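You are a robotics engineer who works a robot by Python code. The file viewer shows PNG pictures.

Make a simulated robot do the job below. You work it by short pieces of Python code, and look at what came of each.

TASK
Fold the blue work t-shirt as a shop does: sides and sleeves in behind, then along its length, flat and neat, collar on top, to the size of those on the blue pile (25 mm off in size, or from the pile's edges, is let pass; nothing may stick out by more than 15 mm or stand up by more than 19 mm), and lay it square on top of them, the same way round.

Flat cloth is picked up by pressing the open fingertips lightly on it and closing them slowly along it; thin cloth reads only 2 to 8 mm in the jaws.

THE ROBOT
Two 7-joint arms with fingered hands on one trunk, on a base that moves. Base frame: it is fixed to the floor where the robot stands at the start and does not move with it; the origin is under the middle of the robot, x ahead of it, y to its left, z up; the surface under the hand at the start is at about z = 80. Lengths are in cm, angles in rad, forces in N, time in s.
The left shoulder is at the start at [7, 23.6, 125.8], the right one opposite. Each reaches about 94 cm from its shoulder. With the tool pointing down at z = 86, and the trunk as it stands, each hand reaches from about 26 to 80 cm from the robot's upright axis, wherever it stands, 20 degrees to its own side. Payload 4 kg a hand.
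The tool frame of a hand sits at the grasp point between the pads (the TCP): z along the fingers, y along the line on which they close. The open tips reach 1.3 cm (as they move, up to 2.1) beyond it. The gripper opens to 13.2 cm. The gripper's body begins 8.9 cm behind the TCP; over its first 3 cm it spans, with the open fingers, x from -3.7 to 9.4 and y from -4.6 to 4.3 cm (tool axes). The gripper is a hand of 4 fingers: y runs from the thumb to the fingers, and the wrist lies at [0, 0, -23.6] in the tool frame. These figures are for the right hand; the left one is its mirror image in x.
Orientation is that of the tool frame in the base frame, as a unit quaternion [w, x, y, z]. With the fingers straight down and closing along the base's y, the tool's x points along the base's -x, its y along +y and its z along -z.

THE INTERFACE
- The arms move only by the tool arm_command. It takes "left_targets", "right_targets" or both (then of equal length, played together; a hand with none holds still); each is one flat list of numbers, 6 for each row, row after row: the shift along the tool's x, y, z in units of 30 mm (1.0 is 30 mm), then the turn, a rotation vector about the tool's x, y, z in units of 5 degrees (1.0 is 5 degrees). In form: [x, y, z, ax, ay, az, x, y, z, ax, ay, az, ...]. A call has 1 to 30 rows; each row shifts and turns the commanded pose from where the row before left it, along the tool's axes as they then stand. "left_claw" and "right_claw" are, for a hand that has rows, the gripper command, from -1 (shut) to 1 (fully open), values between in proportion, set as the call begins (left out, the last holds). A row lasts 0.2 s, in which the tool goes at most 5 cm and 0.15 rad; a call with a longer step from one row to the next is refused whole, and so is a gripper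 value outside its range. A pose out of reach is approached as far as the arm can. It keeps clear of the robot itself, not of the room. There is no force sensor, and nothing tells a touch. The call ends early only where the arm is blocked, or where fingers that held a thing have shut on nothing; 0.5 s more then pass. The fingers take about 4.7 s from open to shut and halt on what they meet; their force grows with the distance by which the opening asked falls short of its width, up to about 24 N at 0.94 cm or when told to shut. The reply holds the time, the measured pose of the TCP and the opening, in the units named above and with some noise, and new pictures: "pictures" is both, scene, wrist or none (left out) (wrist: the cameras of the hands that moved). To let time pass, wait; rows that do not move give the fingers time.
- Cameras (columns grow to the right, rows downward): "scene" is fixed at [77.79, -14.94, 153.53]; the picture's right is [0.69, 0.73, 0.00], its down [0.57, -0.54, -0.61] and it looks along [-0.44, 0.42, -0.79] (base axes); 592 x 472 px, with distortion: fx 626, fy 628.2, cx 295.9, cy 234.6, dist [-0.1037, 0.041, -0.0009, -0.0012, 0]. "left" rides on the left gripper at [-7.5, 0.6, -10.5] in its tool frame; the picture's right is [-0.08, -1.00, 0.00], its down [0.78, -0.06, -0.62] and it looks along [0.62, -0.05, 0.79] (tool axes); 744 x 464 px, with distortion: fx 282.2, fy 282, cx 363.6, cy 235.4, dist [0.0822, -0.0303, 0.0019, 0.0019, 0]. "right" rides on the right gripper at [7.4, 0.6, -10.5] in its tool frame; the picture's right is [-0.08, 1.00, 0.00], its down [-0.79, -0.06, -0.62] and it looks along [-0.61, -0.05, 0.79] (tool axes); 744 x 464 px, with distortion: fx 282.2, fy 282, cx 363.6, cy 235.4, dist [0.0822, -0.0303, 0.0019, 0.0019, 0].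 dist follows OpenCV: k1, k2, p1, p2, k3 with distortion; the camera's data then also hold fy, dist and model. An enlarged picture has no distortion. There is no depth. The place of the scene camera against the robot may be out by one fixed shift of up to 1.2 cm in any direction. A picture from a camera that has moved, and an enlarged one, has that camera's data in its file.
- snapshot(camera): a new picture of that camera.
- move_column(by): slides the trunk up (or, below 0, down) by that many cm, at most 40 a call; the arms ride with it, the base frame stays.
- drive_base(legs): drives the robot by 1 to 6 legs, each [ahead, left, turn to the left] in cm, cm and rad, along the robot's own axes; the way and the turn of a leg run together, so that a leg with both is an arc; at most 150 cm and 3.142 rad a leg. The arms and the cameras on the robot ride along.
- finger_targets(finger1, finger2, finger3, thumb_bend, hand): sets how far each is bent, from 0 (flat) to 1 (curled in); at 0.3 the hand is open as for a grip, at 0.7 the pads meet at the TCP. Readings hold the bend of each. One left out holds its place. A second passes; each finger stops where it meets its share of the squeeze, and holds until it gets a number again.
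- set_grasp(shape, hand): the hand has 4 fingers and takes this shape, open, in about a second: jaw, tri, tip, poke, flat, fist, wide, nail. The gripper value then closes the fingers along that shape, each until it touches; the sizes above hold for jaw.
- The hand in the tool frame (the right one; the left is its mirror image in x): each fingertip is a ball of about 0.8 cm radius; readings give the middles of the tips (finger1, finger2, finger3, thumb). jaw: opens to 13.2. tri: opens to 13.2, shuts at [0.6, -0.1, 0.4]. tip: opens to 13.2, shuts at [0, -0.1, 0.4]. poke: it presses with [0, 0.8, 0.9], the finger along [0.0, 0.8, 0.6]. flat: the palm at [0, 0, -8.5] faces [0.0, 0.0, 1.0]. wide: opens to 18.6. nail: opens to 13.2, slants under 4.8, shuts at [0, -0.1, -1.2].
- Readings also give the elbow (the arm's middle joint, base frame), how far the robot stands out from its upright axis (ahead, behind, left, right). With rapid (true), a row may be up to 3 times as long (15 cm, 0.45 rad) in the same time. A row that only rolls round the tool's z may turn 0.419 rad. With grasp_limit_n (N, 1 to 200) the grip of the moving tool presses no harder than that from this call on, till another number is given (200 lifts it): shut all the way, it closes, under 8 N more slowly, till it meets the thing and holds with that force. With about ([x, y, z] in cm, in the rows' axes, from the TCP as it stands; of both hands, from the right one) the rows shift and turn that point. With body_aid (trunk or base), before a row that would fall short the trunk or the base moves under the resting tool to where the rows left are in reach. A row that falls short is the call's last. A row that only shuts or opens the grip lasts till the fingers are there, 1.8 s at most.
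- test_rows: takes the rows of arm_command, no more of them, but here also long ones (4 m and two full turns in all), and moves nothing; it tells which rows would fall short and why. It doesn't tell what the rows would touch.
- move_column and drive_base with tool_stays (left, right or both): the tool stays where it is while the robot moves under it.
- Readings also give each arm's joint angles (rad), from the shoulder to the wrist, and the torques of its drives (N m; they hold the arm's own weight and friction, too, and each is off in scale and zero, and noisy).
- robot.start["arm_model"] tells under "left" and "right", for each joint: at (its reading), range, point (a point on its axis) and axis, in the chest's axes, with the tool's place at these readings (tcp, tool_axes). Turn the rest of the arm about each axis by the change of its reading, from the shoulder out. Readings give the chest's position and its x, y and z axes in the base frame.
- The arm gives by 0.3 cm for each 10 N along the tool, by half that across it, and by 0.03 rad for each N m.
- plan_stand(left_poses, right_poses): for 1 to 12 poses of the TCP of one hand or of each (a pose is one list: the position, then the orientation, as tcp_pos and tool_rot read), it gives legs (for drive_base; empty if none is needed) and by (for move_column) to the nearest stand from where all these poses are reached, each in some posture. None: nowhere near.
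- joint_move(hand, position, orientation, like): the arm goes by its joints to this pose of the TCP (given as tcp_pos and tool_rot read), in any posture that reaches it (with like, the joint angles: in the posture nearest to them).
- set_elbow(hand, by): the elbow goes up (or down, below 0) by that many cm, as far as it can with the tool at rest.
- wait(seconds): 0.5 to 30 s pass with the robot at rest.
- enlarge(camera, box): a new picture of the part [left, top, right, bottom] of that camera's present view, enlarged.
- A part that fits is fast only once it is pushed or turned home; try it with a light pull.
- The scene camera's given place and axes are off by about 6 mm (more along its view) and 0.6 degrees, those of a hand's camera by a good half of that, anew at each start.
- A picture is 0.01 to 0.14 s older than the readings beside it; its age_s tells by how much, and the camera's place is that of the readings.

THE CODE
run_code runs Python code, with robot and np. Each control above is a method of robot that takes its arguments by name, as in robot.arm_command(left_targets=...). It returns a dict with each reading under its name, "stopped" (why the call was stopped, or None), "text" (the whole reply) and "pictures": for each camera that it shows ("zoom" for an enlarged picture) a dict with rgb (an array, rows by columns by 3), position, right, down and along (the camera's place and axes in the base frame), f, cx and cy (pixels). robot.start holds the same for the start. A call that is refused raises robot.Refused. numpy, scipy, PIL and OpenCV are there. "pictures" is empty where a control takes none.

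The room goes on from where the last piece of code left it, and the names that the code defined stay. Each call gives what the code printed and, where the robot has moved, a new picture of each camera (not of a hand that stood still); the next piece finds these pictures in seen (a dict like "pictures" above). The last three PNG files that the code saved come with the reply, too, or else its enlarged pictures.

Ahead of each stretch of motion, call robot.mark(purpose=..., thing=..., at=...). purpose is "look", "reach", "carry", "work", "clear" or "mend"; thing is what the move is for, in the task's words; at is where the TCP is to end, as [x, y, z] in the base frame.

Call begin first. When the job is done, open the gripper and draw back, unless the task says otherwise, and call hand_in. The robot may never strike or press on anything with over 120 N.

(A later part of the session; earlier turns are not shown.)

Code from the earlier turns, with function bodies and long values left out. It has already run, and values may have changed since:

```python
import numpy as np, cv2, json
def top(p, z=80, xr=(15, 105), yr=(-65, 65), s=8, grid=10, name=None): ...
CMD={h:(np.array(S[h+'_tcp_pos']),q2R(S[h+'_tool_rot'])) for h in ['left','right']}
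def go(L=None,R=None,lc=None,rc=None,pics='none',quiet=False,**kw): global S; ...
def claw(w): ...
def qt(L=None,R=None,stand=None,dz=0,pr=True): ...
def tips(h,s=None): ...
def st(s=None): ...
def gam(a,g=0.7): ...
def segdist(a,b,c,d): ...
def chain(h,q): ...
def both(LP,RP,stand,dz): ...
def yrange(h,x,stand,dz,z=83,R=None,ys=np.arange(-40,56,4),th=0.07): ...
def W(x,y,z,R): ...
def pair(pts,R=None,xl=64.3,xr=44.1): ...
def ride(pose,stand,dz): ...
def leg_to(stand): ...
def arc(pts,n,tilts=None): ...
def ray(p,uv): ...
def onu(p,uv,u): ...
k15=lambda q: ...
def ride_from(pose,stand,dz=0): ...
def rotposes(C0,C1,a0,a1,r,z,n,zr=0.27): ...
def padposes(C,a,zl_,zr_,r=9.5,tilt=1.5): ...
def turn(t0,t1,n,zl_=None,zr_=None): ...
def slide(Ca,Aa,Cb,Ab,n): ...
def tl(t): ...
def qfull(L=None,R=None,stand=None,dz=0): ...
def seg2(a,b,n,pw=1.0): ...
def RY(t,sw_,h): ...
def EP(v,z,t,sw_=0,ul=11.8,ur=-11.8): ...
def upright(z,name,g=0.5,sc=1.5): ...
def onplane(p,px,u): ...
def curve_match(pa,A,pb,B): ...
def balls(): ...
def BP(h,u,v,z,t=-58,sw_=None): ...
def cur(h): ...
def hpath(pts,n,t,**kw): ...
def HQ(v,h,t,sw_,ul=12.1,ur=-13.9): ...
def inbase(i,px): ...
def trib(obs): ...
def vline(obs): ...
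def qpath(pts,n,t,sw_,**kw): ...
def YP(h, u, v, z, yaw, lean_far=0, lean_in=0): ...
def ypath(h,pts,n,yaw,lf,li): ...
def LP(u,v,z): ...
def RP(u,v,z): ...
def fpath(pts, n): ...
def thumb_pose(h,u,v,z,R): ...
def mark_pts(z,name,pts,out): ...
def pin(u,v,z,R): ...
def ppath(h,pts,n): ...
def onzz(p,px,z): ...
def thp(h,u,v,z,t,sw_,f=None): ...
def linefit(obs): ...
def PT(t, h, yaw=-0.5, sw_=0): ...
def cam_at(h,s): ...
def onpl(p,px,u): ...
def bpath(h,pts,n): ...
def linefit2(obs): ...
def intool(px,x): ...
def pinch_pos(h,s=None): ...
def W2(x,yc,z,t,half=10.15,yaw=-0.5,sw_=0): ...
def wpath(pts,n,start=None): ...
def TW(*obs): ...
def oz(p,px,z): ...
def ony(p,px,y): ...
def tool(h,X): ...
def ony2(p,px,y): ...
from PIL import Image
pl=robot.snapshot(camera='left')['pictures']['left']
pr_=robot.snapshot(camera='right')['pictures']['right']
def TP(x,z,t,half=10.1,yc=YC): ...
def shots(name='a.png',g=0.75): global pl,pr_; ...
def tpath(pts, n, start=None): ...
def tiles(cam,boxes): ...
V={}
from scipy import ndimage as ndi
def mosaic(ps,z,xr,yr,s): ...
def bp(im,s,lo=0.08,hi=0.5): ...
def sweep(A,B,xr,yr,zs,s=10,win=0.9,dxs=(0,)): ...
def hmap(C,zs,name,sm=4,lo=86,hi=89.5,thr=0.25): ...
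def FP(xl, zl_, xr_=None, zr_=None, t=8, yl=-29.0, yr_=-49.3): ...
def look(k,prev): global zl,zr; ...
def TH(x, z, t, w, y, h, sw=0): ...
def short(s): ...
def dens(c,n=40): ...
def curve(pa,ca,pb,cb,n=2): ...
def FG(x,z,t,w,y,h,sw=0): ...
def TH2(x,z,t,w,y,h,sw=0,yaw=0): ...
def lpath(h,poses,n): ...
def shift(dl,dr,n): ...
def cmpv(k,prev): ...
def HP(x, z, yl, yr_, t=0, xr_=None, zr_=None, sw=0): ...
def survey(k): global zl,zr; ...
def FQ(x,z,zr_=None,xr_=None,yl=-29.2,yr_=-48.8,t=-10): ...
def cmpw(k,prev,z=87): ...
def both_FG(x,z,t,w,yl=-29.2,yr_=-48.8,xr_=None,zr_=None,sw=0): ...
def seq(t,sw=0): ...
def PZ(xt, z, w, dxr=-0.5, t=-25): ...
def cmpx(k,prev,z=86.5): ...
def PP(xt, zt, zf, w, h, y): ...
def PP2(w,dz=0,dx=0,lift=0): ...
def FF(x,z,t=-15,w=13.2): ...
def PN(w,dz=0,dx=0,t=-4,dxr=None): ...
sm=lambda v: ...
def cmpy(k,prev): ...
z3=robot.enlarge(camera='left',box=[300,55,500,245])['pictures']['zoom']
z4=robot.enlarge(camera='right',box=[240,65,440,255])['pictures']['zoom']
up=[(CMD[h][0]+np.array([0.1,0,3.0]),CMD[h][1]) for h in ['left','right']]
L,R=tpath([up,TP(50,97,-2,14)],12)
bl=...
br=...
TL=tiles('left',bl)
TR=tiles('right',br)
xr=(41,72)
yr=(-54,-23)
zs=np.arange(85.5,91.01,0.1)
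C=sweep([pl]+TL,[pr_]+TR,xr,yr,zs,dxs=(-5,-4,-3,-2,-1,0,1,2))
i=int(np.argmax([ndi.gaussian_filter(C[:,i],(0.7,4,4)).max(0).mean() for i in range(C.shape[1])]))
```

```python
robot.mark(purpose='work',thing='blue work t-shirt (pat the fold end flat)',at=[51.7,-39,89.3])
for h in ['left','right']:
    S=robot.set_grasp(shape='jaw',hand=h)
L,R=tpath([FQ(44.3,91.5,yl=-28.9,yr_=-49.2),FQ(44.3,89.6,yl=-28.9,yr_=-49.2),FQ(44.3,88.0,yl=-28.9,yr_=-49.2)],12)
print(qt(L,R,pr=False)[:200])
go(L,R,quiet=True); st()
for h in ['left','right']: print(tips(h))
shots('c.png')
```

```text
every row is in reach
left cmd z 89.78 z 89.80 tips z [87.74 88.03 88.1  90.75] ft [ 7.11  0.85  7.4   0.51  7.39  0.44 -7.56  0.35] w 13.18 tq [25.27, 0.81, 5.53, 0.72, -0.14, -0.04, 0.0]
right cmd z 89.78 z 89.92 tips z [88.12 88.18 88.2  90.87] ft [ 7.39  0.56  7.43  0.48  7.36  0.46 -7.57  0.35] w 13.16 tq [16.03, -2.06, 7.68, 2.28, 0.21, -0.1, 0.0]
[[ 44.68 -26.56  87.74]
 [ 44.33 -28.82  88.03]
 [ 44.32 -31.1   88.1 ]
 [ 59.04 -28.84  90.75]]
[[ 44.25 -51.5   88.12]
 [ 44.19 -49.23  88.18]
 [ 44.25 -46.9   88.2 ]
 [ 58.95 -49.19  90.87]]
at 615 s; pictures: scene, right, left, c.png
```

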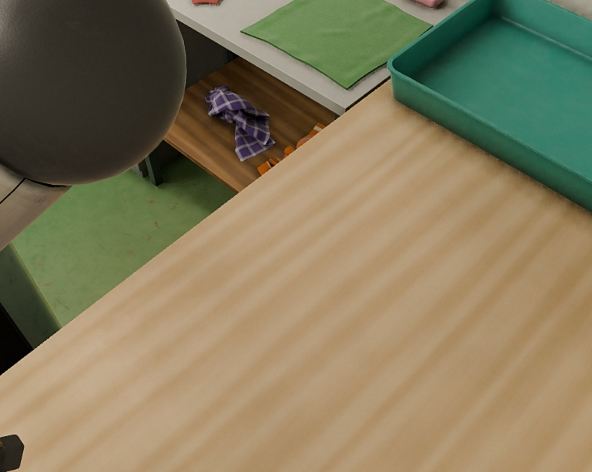

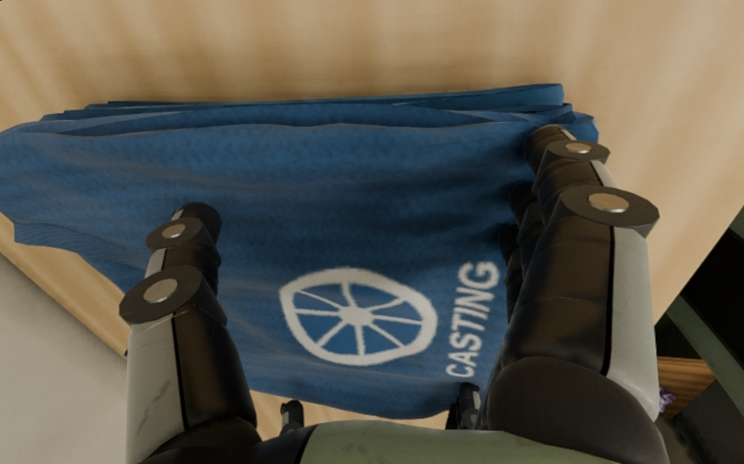

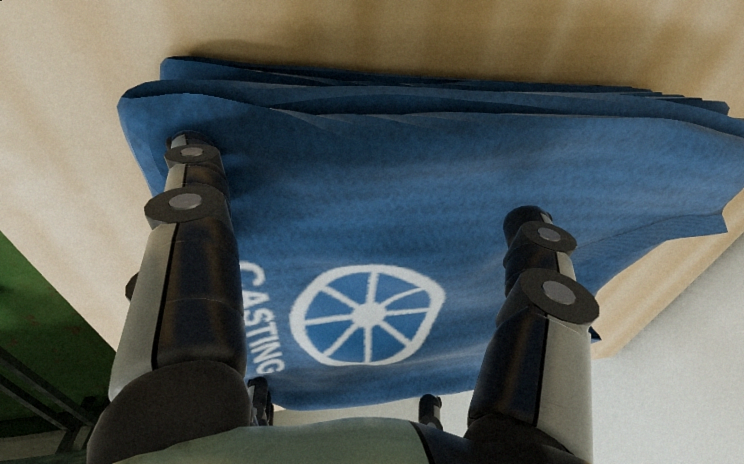

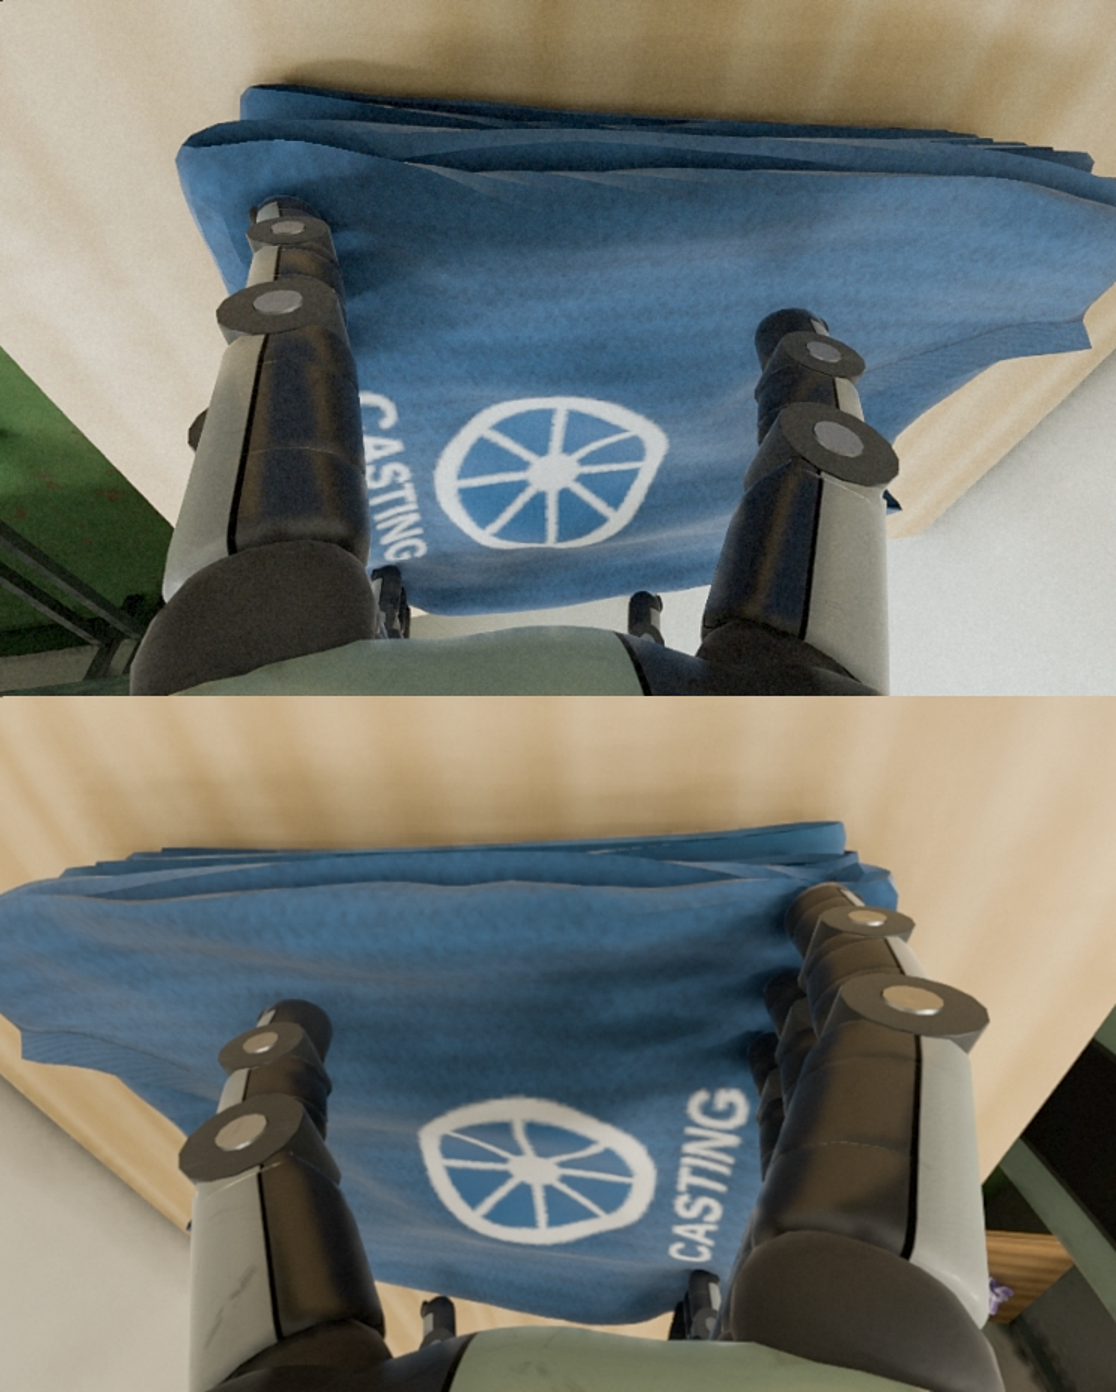

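```python
L,R=shift([0,0,-0.35],[0,0,-0.45],3); L+=[L[-1]]*3; R+=[R[-1]]*3
go(L,R,quiet=True); st()
robot.mark(purpose='look',thing='blue work t-shirt (collar end and flatness)',at=[64,-39,97])
up=[(CMD[h][0]+np.array([0.0,0,3.2]),CMD[h][1]) for h in ['left','right']]
L,R=tpath([up,TP(56,96.5,-7,12.5),TP(64,97.5,-3,14)],14)
t=qt(L,R,pr=False); print(t[:200])
if 'every row' in t:
    go(L,R,quiet=True); st()
    survey('29')
```

```text
left cmd z 89.43 z 89.53 tips z [87.76 87.78 87.85 90.42] ft [ 7.39  0.53  7.4   0.51  7.39  0.44 -7.61  0.4 ] w 13.18 tq [25.0, 0.57, 5.46, 0.42, -0.33, -0.09, 0.01]
right cmd z 89.33 z 89.54 tips z [87.83 87.85 87.87 90.46] ft [ 7.43  0.51  7.43  0.48  7.36  0.46 -7.48  0.31] w 13.14 tq [15.32, -2.3, 6.78, 2.4, 0.11, -0.04, 0.05]
every row is in reach
left cmd z 97.50 z 97.56 tips z [96.67 96.68 96.75 97.54] ft [ 7.39  0.53  7.4   0.51  7.39  0.44 -7.61  0.4 ] w 13.18 tq [29.02, -0.02, 6.0, -1.54, -0.17, -0.08, 0.09]
right cmd z 97.50 z 97.57 tips z [96.64 96.67 96.65 97.68] ft [ 7.43  0.51  7.43  0.48  7.3   0.51 -7.48  0.31] w 13.14 tq [22.1, -1.8, 8.69, 0.5, 0.2, -0.18, 0.07]
at 620 s; pictures: scene, right, left, x2.png, c.png, a.png
```

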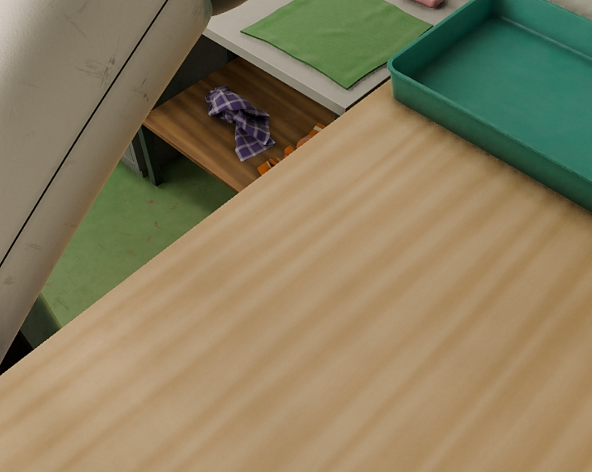

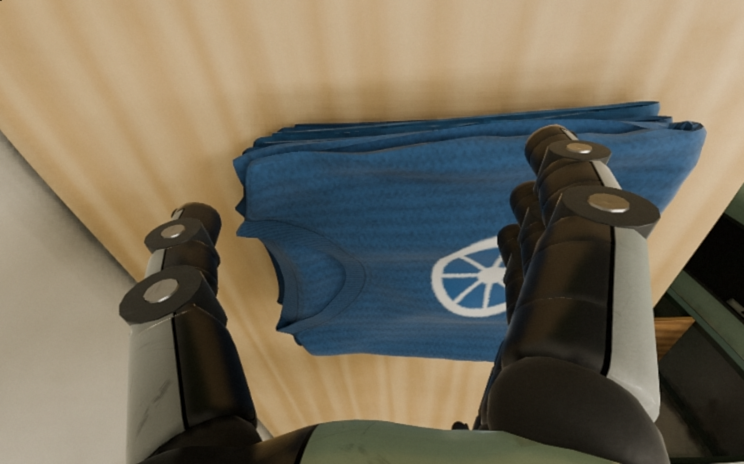

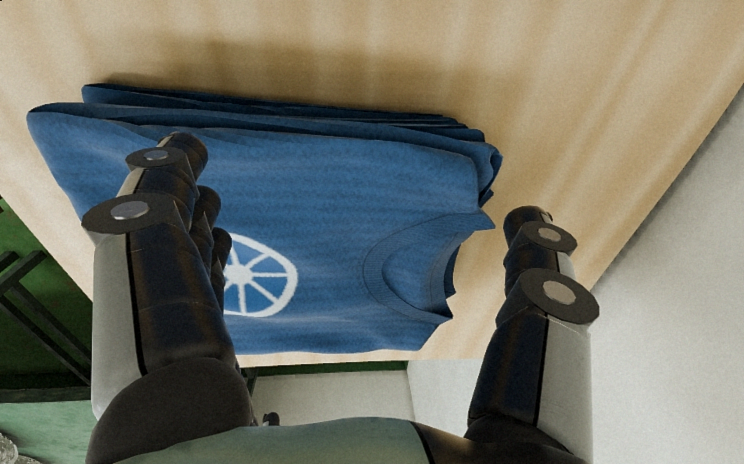

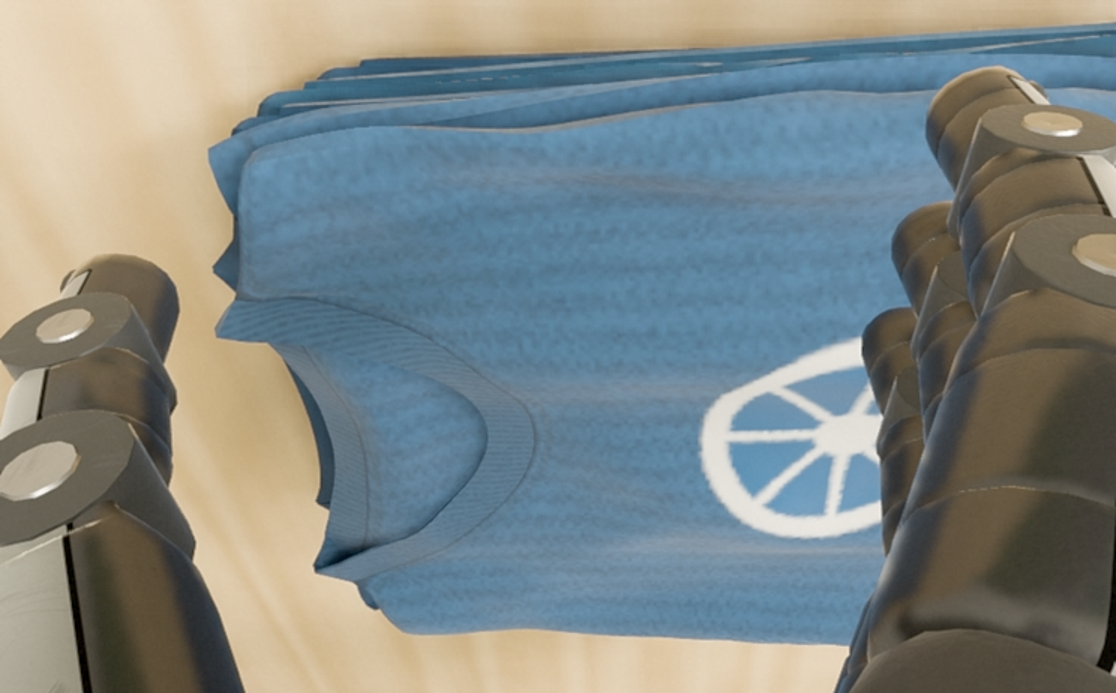

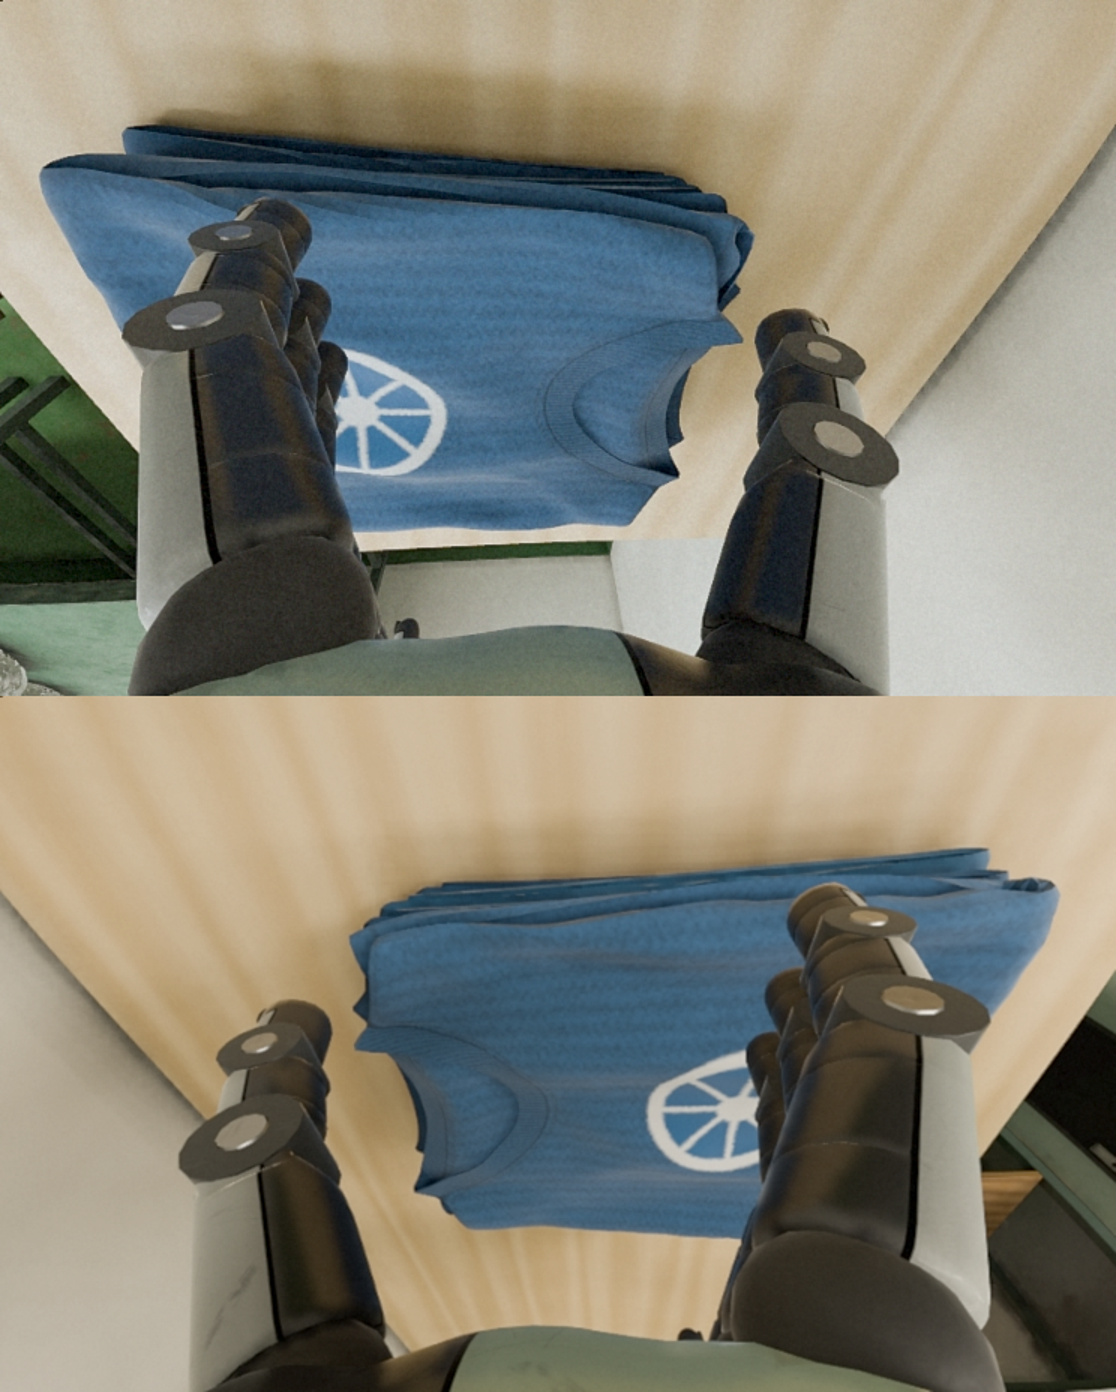

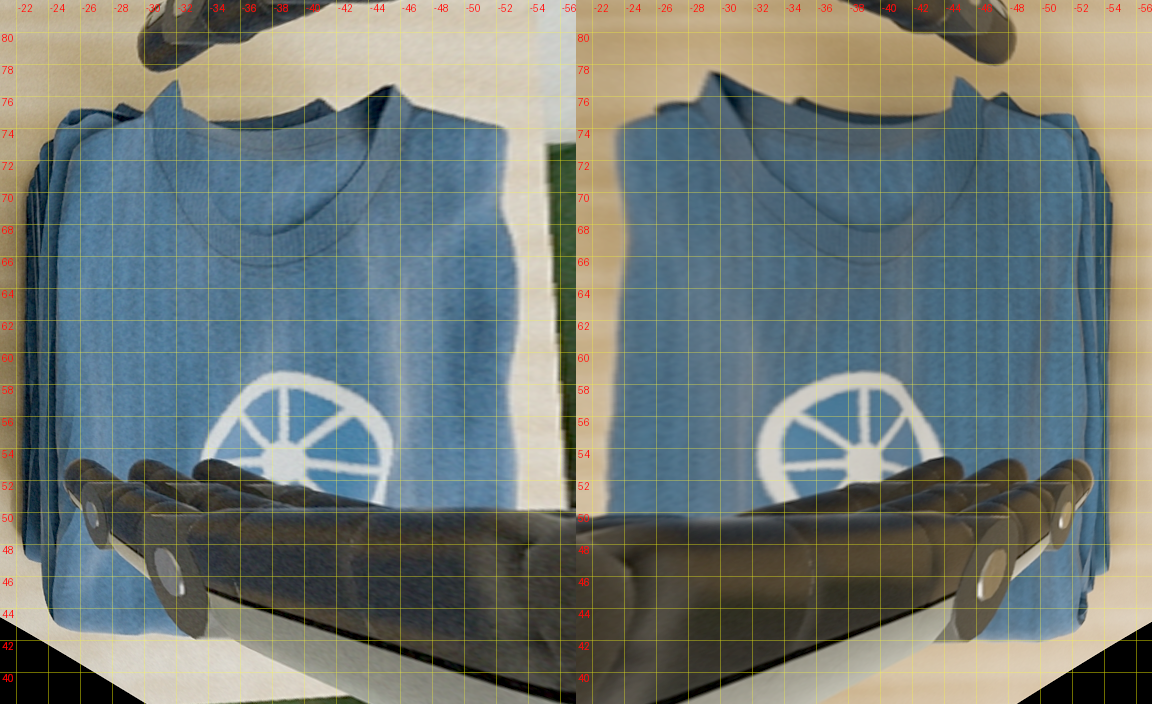

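```python
A1=robot.enlarge(camera='left',box=[420,105,540,245])['pictures']['zoom']; A2=robot.enlarge(camera='right',box=[200,115,320,255])['pictures']['zoom']
A3=robot.enlarge(camera='left',box=[380,260,480,365])['pictures']['zoom']; A4=robot.enlarge(camera='right',box=[250,265,350,370])['pictures']['zoom']
V['29']['left']+=[A1,A3]; V['29']['right']+=[A2,A4]
def big(z,name,g=0.6):
    Image.fromarray(gam(z['rgb'],g)).resize((z['rgb'].shape[1]*3//2,z['rgb'].shape[0]*3//2),Image.BICUBIC).save(name)
def two(a,b,name,g=0.6):
    im=np.vstack([a['rgb'],b['rgb']]); Image.fromarray(gam(im,g)).resize((im.shape[1]*3//2,im.shape[0]*3//2),Image.BICUBIC).save(name)
two(A1,A2,'a.png'); two(A3,A4,'b.png'); two(TL[6],TR[6],'c.png')
print(A1['rgb'].shape,A3['rgb'].shape)
```

```text
(462, 744, 3) (462, 744, 3)
at 620 s; pictures: a.png, b.png, c.png
```

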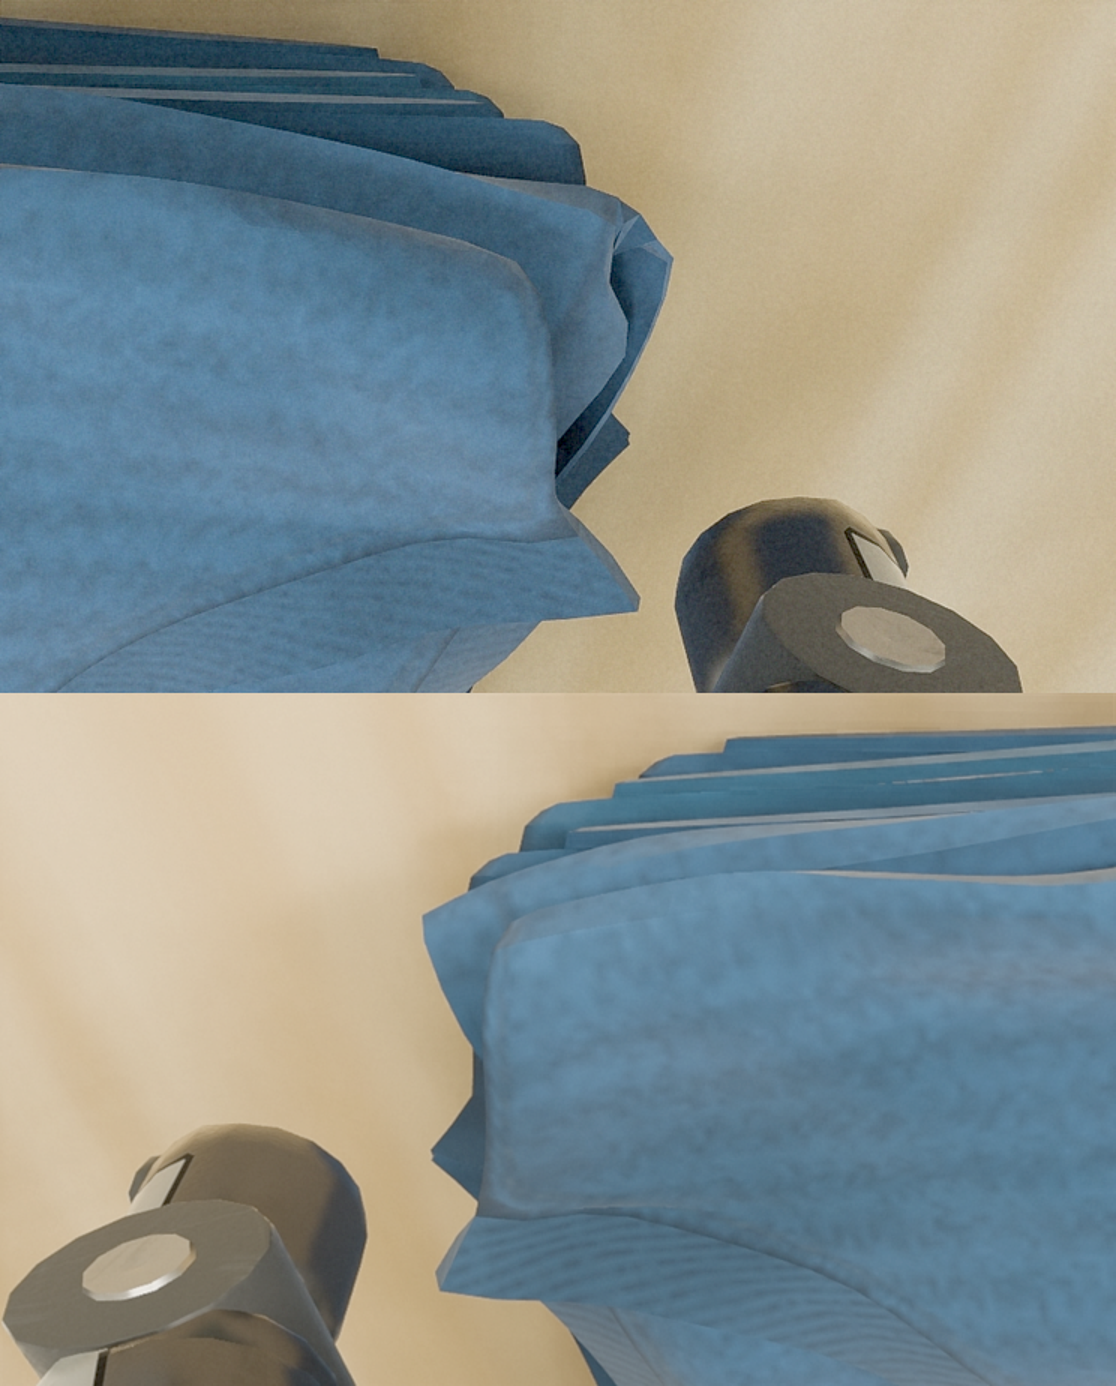

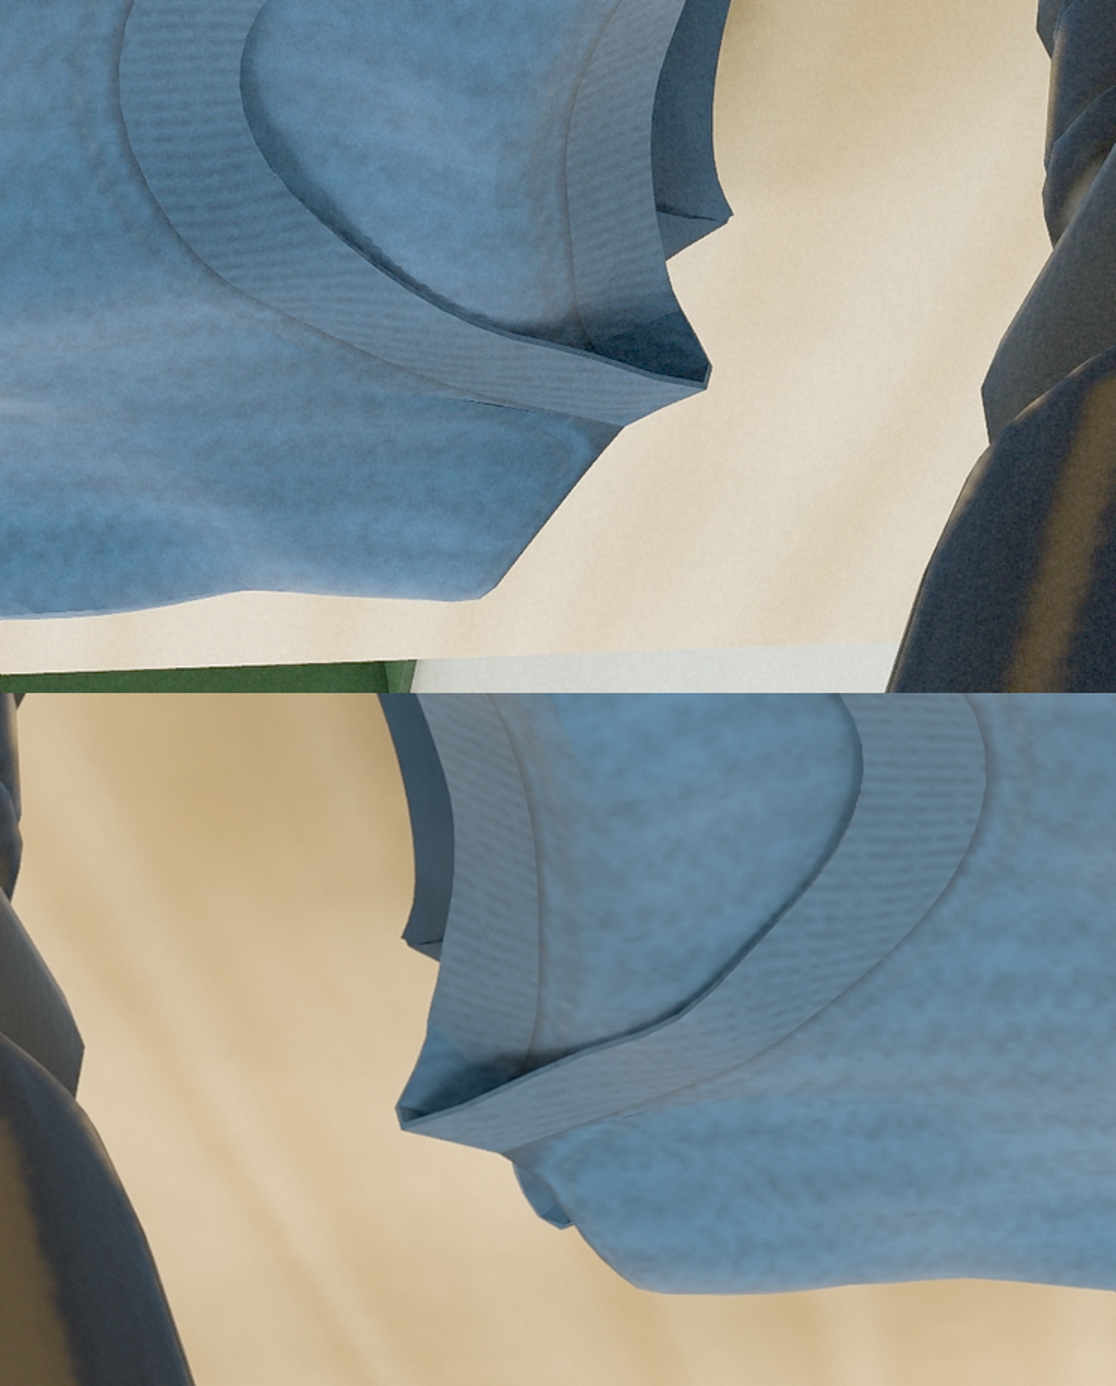

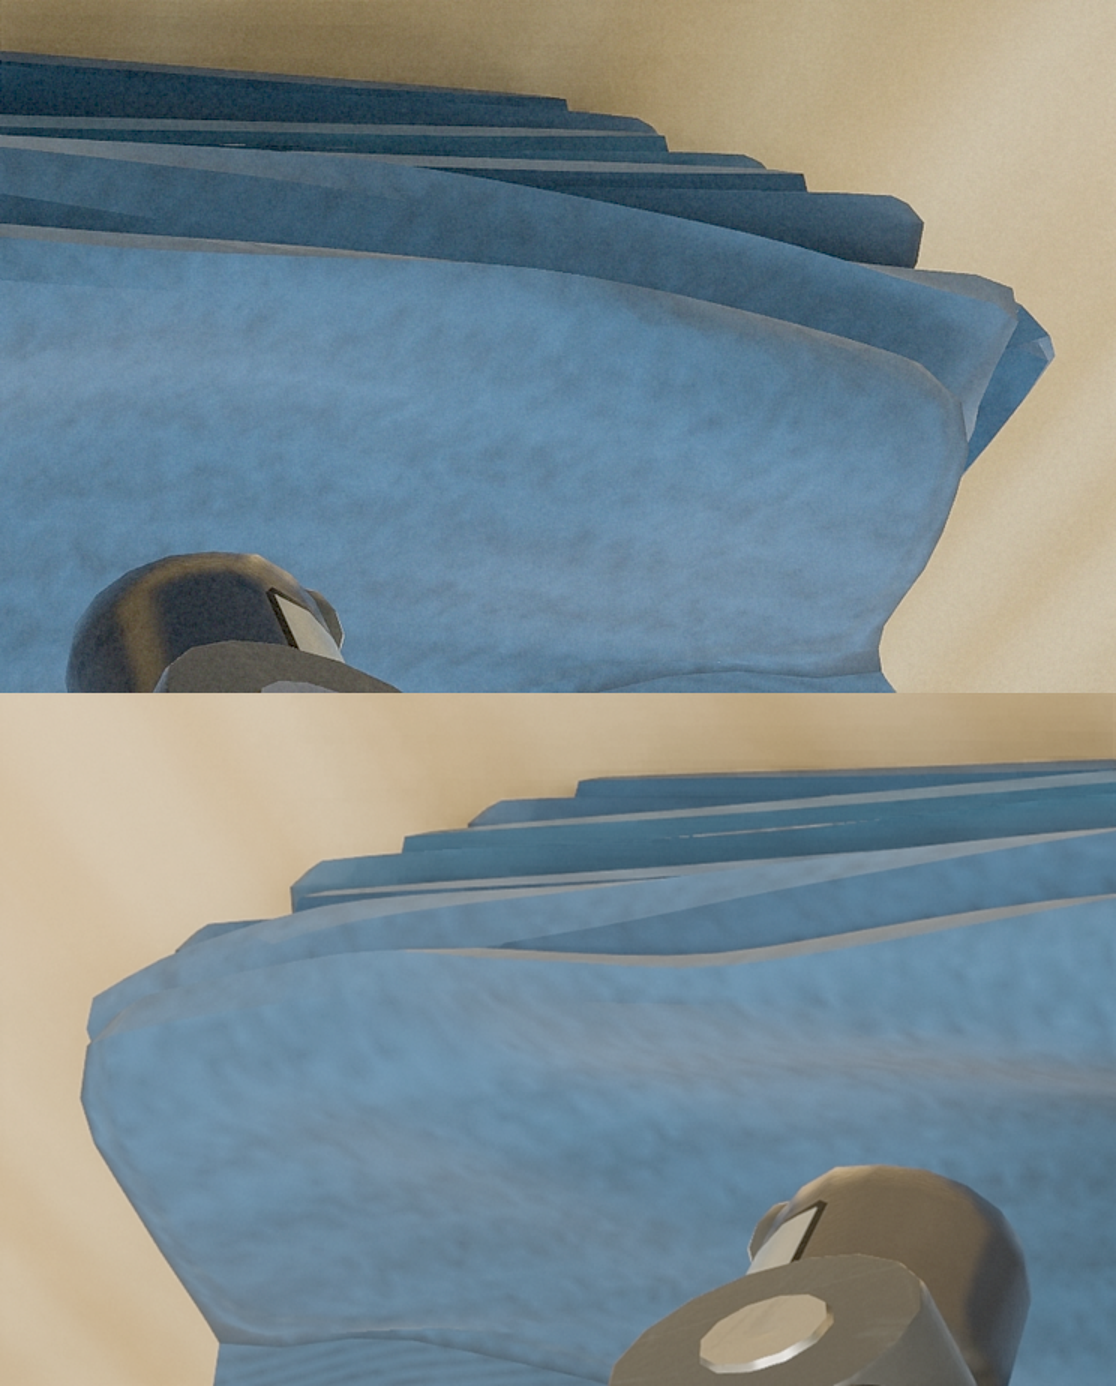

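```python
T6,R6=TL[6],TR[6]
print('L tip',TW((A1,(638,603)),(A4,(399,425))))
print('R tip',TW((A2,(440,589)),(A3,(709,378))))
print('pile L tip',TW((A1,(629,438)),(A4,(403,245))))
print('pile R tip',TW((A2,(432,463)),(A3,(731,216))))
print('L hem',TW((A1,(672,260)),(T6,(1054,356))),TW((A1,(672,260)),(A4,(563,534))))
print('L hem2',TW((A1,(620,198)),(T6,(1013,290))))
print('L shoulder',TW((A1,(520,270)),(T6,(935,375))),TW((A1,(520,270)),(A4,(640,590))))
print('R hem',TW((A2,(423,223)),(R6,(93,304))))
print('R shoulder',TW((A2,(505,237)),(R6,(88,353))),TW((A2,(505,237)),(A3,(485,597))))
print('pile L shoulder',TW((A1,(570,130)),(T6,(910,202))))
print('pile R shoulder',TW((A2,(485,172)),(R6,(200,235))))
print('L neck-shoulder',TW((A1,(556,495)),(A4,(570,440))))
print('R neck-shoulder',TW((A2,(478,518)),(A3,(622,428))))
for z in [86.5,87,87.5,88]:
    print(z,[oz(A1,p,z) for p in [(672,260),(627,340),(553,350),(556,470),(520,270)]],[oz(A2,p,z) for p in [(423,223),(485,330),(505,237)]])
```

```text
L tip (array([ 76.54, -31.33,  88.53]), array([0.18, 0.18]))
R tip (array([ 76.76, -45.17,  87.77]), array([0.15, 0.15]))
pile L tip (array([ 78.06, -30.6 ,  83.89]), array([0.19, 0.19]))
pile R tip (array([ 78.51, -45.43,  83.75]), array([0.17, 0.17]))
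L hem (array([ 75.58, -25.78,  86.78]), array([0.04, 0.04])) (array([ 75.24, -25.53,  87.32]), array([0.02, 0.02]))
L hem2 (array([ 74.46, -24.93,  86.61]), array([0.07, 0.07]))
L shoulder (array([ 72.55, -25.61,  88.03]), array([0.06, 0.06])) (array([ 72.94, -25.53,  88.3 ]), array([0.48, 0.48]))
R hem (array([ 75.24, -51.79,  86.68]), array([0.01, 0.01]))
R shoulder (array([ 72.72, -52.32,  89.09]), array([0.17, 0.17])) (array([ 73.61, -51.94,  87.85]), array([0.24, 0.24]))
pile L shoulder (array([ 74.2 , -24.45,  84.76]), array([0.04, 0.04]))
pile R shoulder (array([ 74.68, -52.09,  85.2 ]), array([0.04, 0.04]))
L neck-shoulder (array([ 74.3 , -29.5 ,  87.83]), array([0.2, 0.2]))
R neck-shoulder (array([ 75.52, -46.71,  87.73]), array([0.13, 0.13]))
86.5 [[75.74, -25.85, 86.5], [75.5, -27.28, 86.5], [74.29, -27.53, 86.5], [75.12, -29.84, 86.5], [73.28, -26.16, 86.5]] [[75.35, -51.73, 86.5], [74.96, -49.75, 86.5], [74.04, -51.42, 86.5]]
87 [[75.44, -25.65, 87.0], [75.21, -27.05, 87.0], [74.03, -27.29, 87.0], [74.83, -29.55, 87.0], [73.04, -25.96, 87.0]] [[75.06, -51.93, 87.0], [74.68, -50.0, 87.0], [73.78, -51.63, 87.0]]
87.5 [[75.15, -25.46, 87.5], [74.92, -26.82, 87.5], [73.76, -27.06, 87.5], [74.55, -29.26, 87.5], [72.8, -25.76, 87.5]] [[74.76, -52.14, 87.5], [74.4, -50.25, 87.5], [73.52, -51.84, 87.5]]
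88 [[74.85, -25.27, 88.0], [74.63, -26.59, 88.0], [73.5, -26.83, 88.0], [74.26, -28.98, 88.0], [72.56, -25.55, 88.0]] [[74.47, -52.34, 88.0], [74.11, -50.5, 88.0], [73.26, -52.05, 88.0]]
at 620 s; pictures: none, as the robot has not moved
```

```python
for k in V:
    print(k,[np.round(V[k][h][0]['position'],1).tolist() for h in ['left','right']],len(V[k]['left']))
```

```text
0 [[76.2, -21.6, 98.2], [76.2, -56.4, 98.1]] 3
1 [[68.7, -20.1, 106.4], [68.7, -57.8, 106.3]] 8
2 [[51.4, -16.7, 108.4], [51.4, -61.3, 108.3]] 7
3 [[79.8, -21.7, 97.0], [80.3, -56.5, 97.0]] 2
4 [[80.4, -21.7, 97.3], [80.8, -56.5, 97.5]] 2
5 [[81.0, -21.6, 97.0], [81.2, -56.6, 97.3]] 2
6 [[81.0, -21.7, 101.1], [81.2, -56.7, 101.0]] 2
7 [[76.1, -20.7, 95.3], [78.0, -57.0, 98.4]] 1
8 [[78.1, -20.5, 95.5], [78.2, -57.1, 98.5]] 1
9 [[79.8, -20.2, 95.5], [78.5, -57.0, 98.2]] 1
10 [[80.3, -20.1, 93.3], [79.2, -57.2, 95.0]] 1
11 [[65.8, -17.7, 108.3], [65.9, -60.4, 108.3]] 6
12 [[53.0, -17.7, 107.2], [52.9, -60.3, 107.2]] 2
13 [[51.0, -22.0, 100.0], [51.0, -56.2, 99.9]] 1
14 [[49.9, -21.9, 99.4], [50.0, -56.1, 99.6]] 1
15 [[50.0, -21.9, 104.7], [50.1, -56.2, 104.7]] 1
16 [[50.1, -22.0, 104.7], [50.3, -56.2, 104.6]] 2
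17 [[37.5, -21.7, 100.8], [37.5, -56.2, 100.8]] 1
18 [[38.8, -21.7, 96.8], [38.4, -56.2, 96.9]] 1
19 [[37.4, -21.7, 97.0], [37.1, -56.1, 97.0]] 1
20 [[37.5, -21.6, 101.1], [37.2, -56.2, 101.1]] 1
21 [[45.9, -21.6, 98.7], [45.7, -56.2, 98.9]] 1
22 [[46.4, -21.7, 98.4], [46.3, -56.2, 98.6]] 1
23 [[45.1, -21.6, 98.2], [45.0, -56.2, 98.4]] 1
24 [[43.5, -21.6, 98.0], [43.2, -56.2, 98.4]] 1
25 [[43.8, -21.6, 97.8], [42.9, -56.2, 97.9]] 1
26 [[41.8, -21.6, 98.5], [41.2, -56.2, 98.7]] 1
27 [[39.5, -21.6, 98.4], [38.5, -56.2, 98.2]] 1
28 [[49.1, -17.5, 107.4], [49.1, -60.4, 107.5]] 9
29 [[62.9, -17.5, 108.0], [62.8, -60.4, 107.9]] 4
at 620 s; pictures: none, as the robot has not moved
```

```python
rows=[]
for h in ['left','right']:
    rows.append(np.hstack([top(V[k][h][0],87.7,(40,84),(-56,-22),12,2) for k in ['11','12','28','29']]))
Image.fromarray(gam(np.vstack(rows),0.6)).save('a.png')
rows=[]
for k in ['21','23','24','25']:
    rows.append(np.hstack([top(V[k][h][0],87.3,(40,56),(-56,-22),20,2) for h in ['left','right']]))
Image.fromarray(gam(np.vstack(rows),0.6)).save('b.png')
```

```text
at 620 s; pictures: a.png, b.png
```

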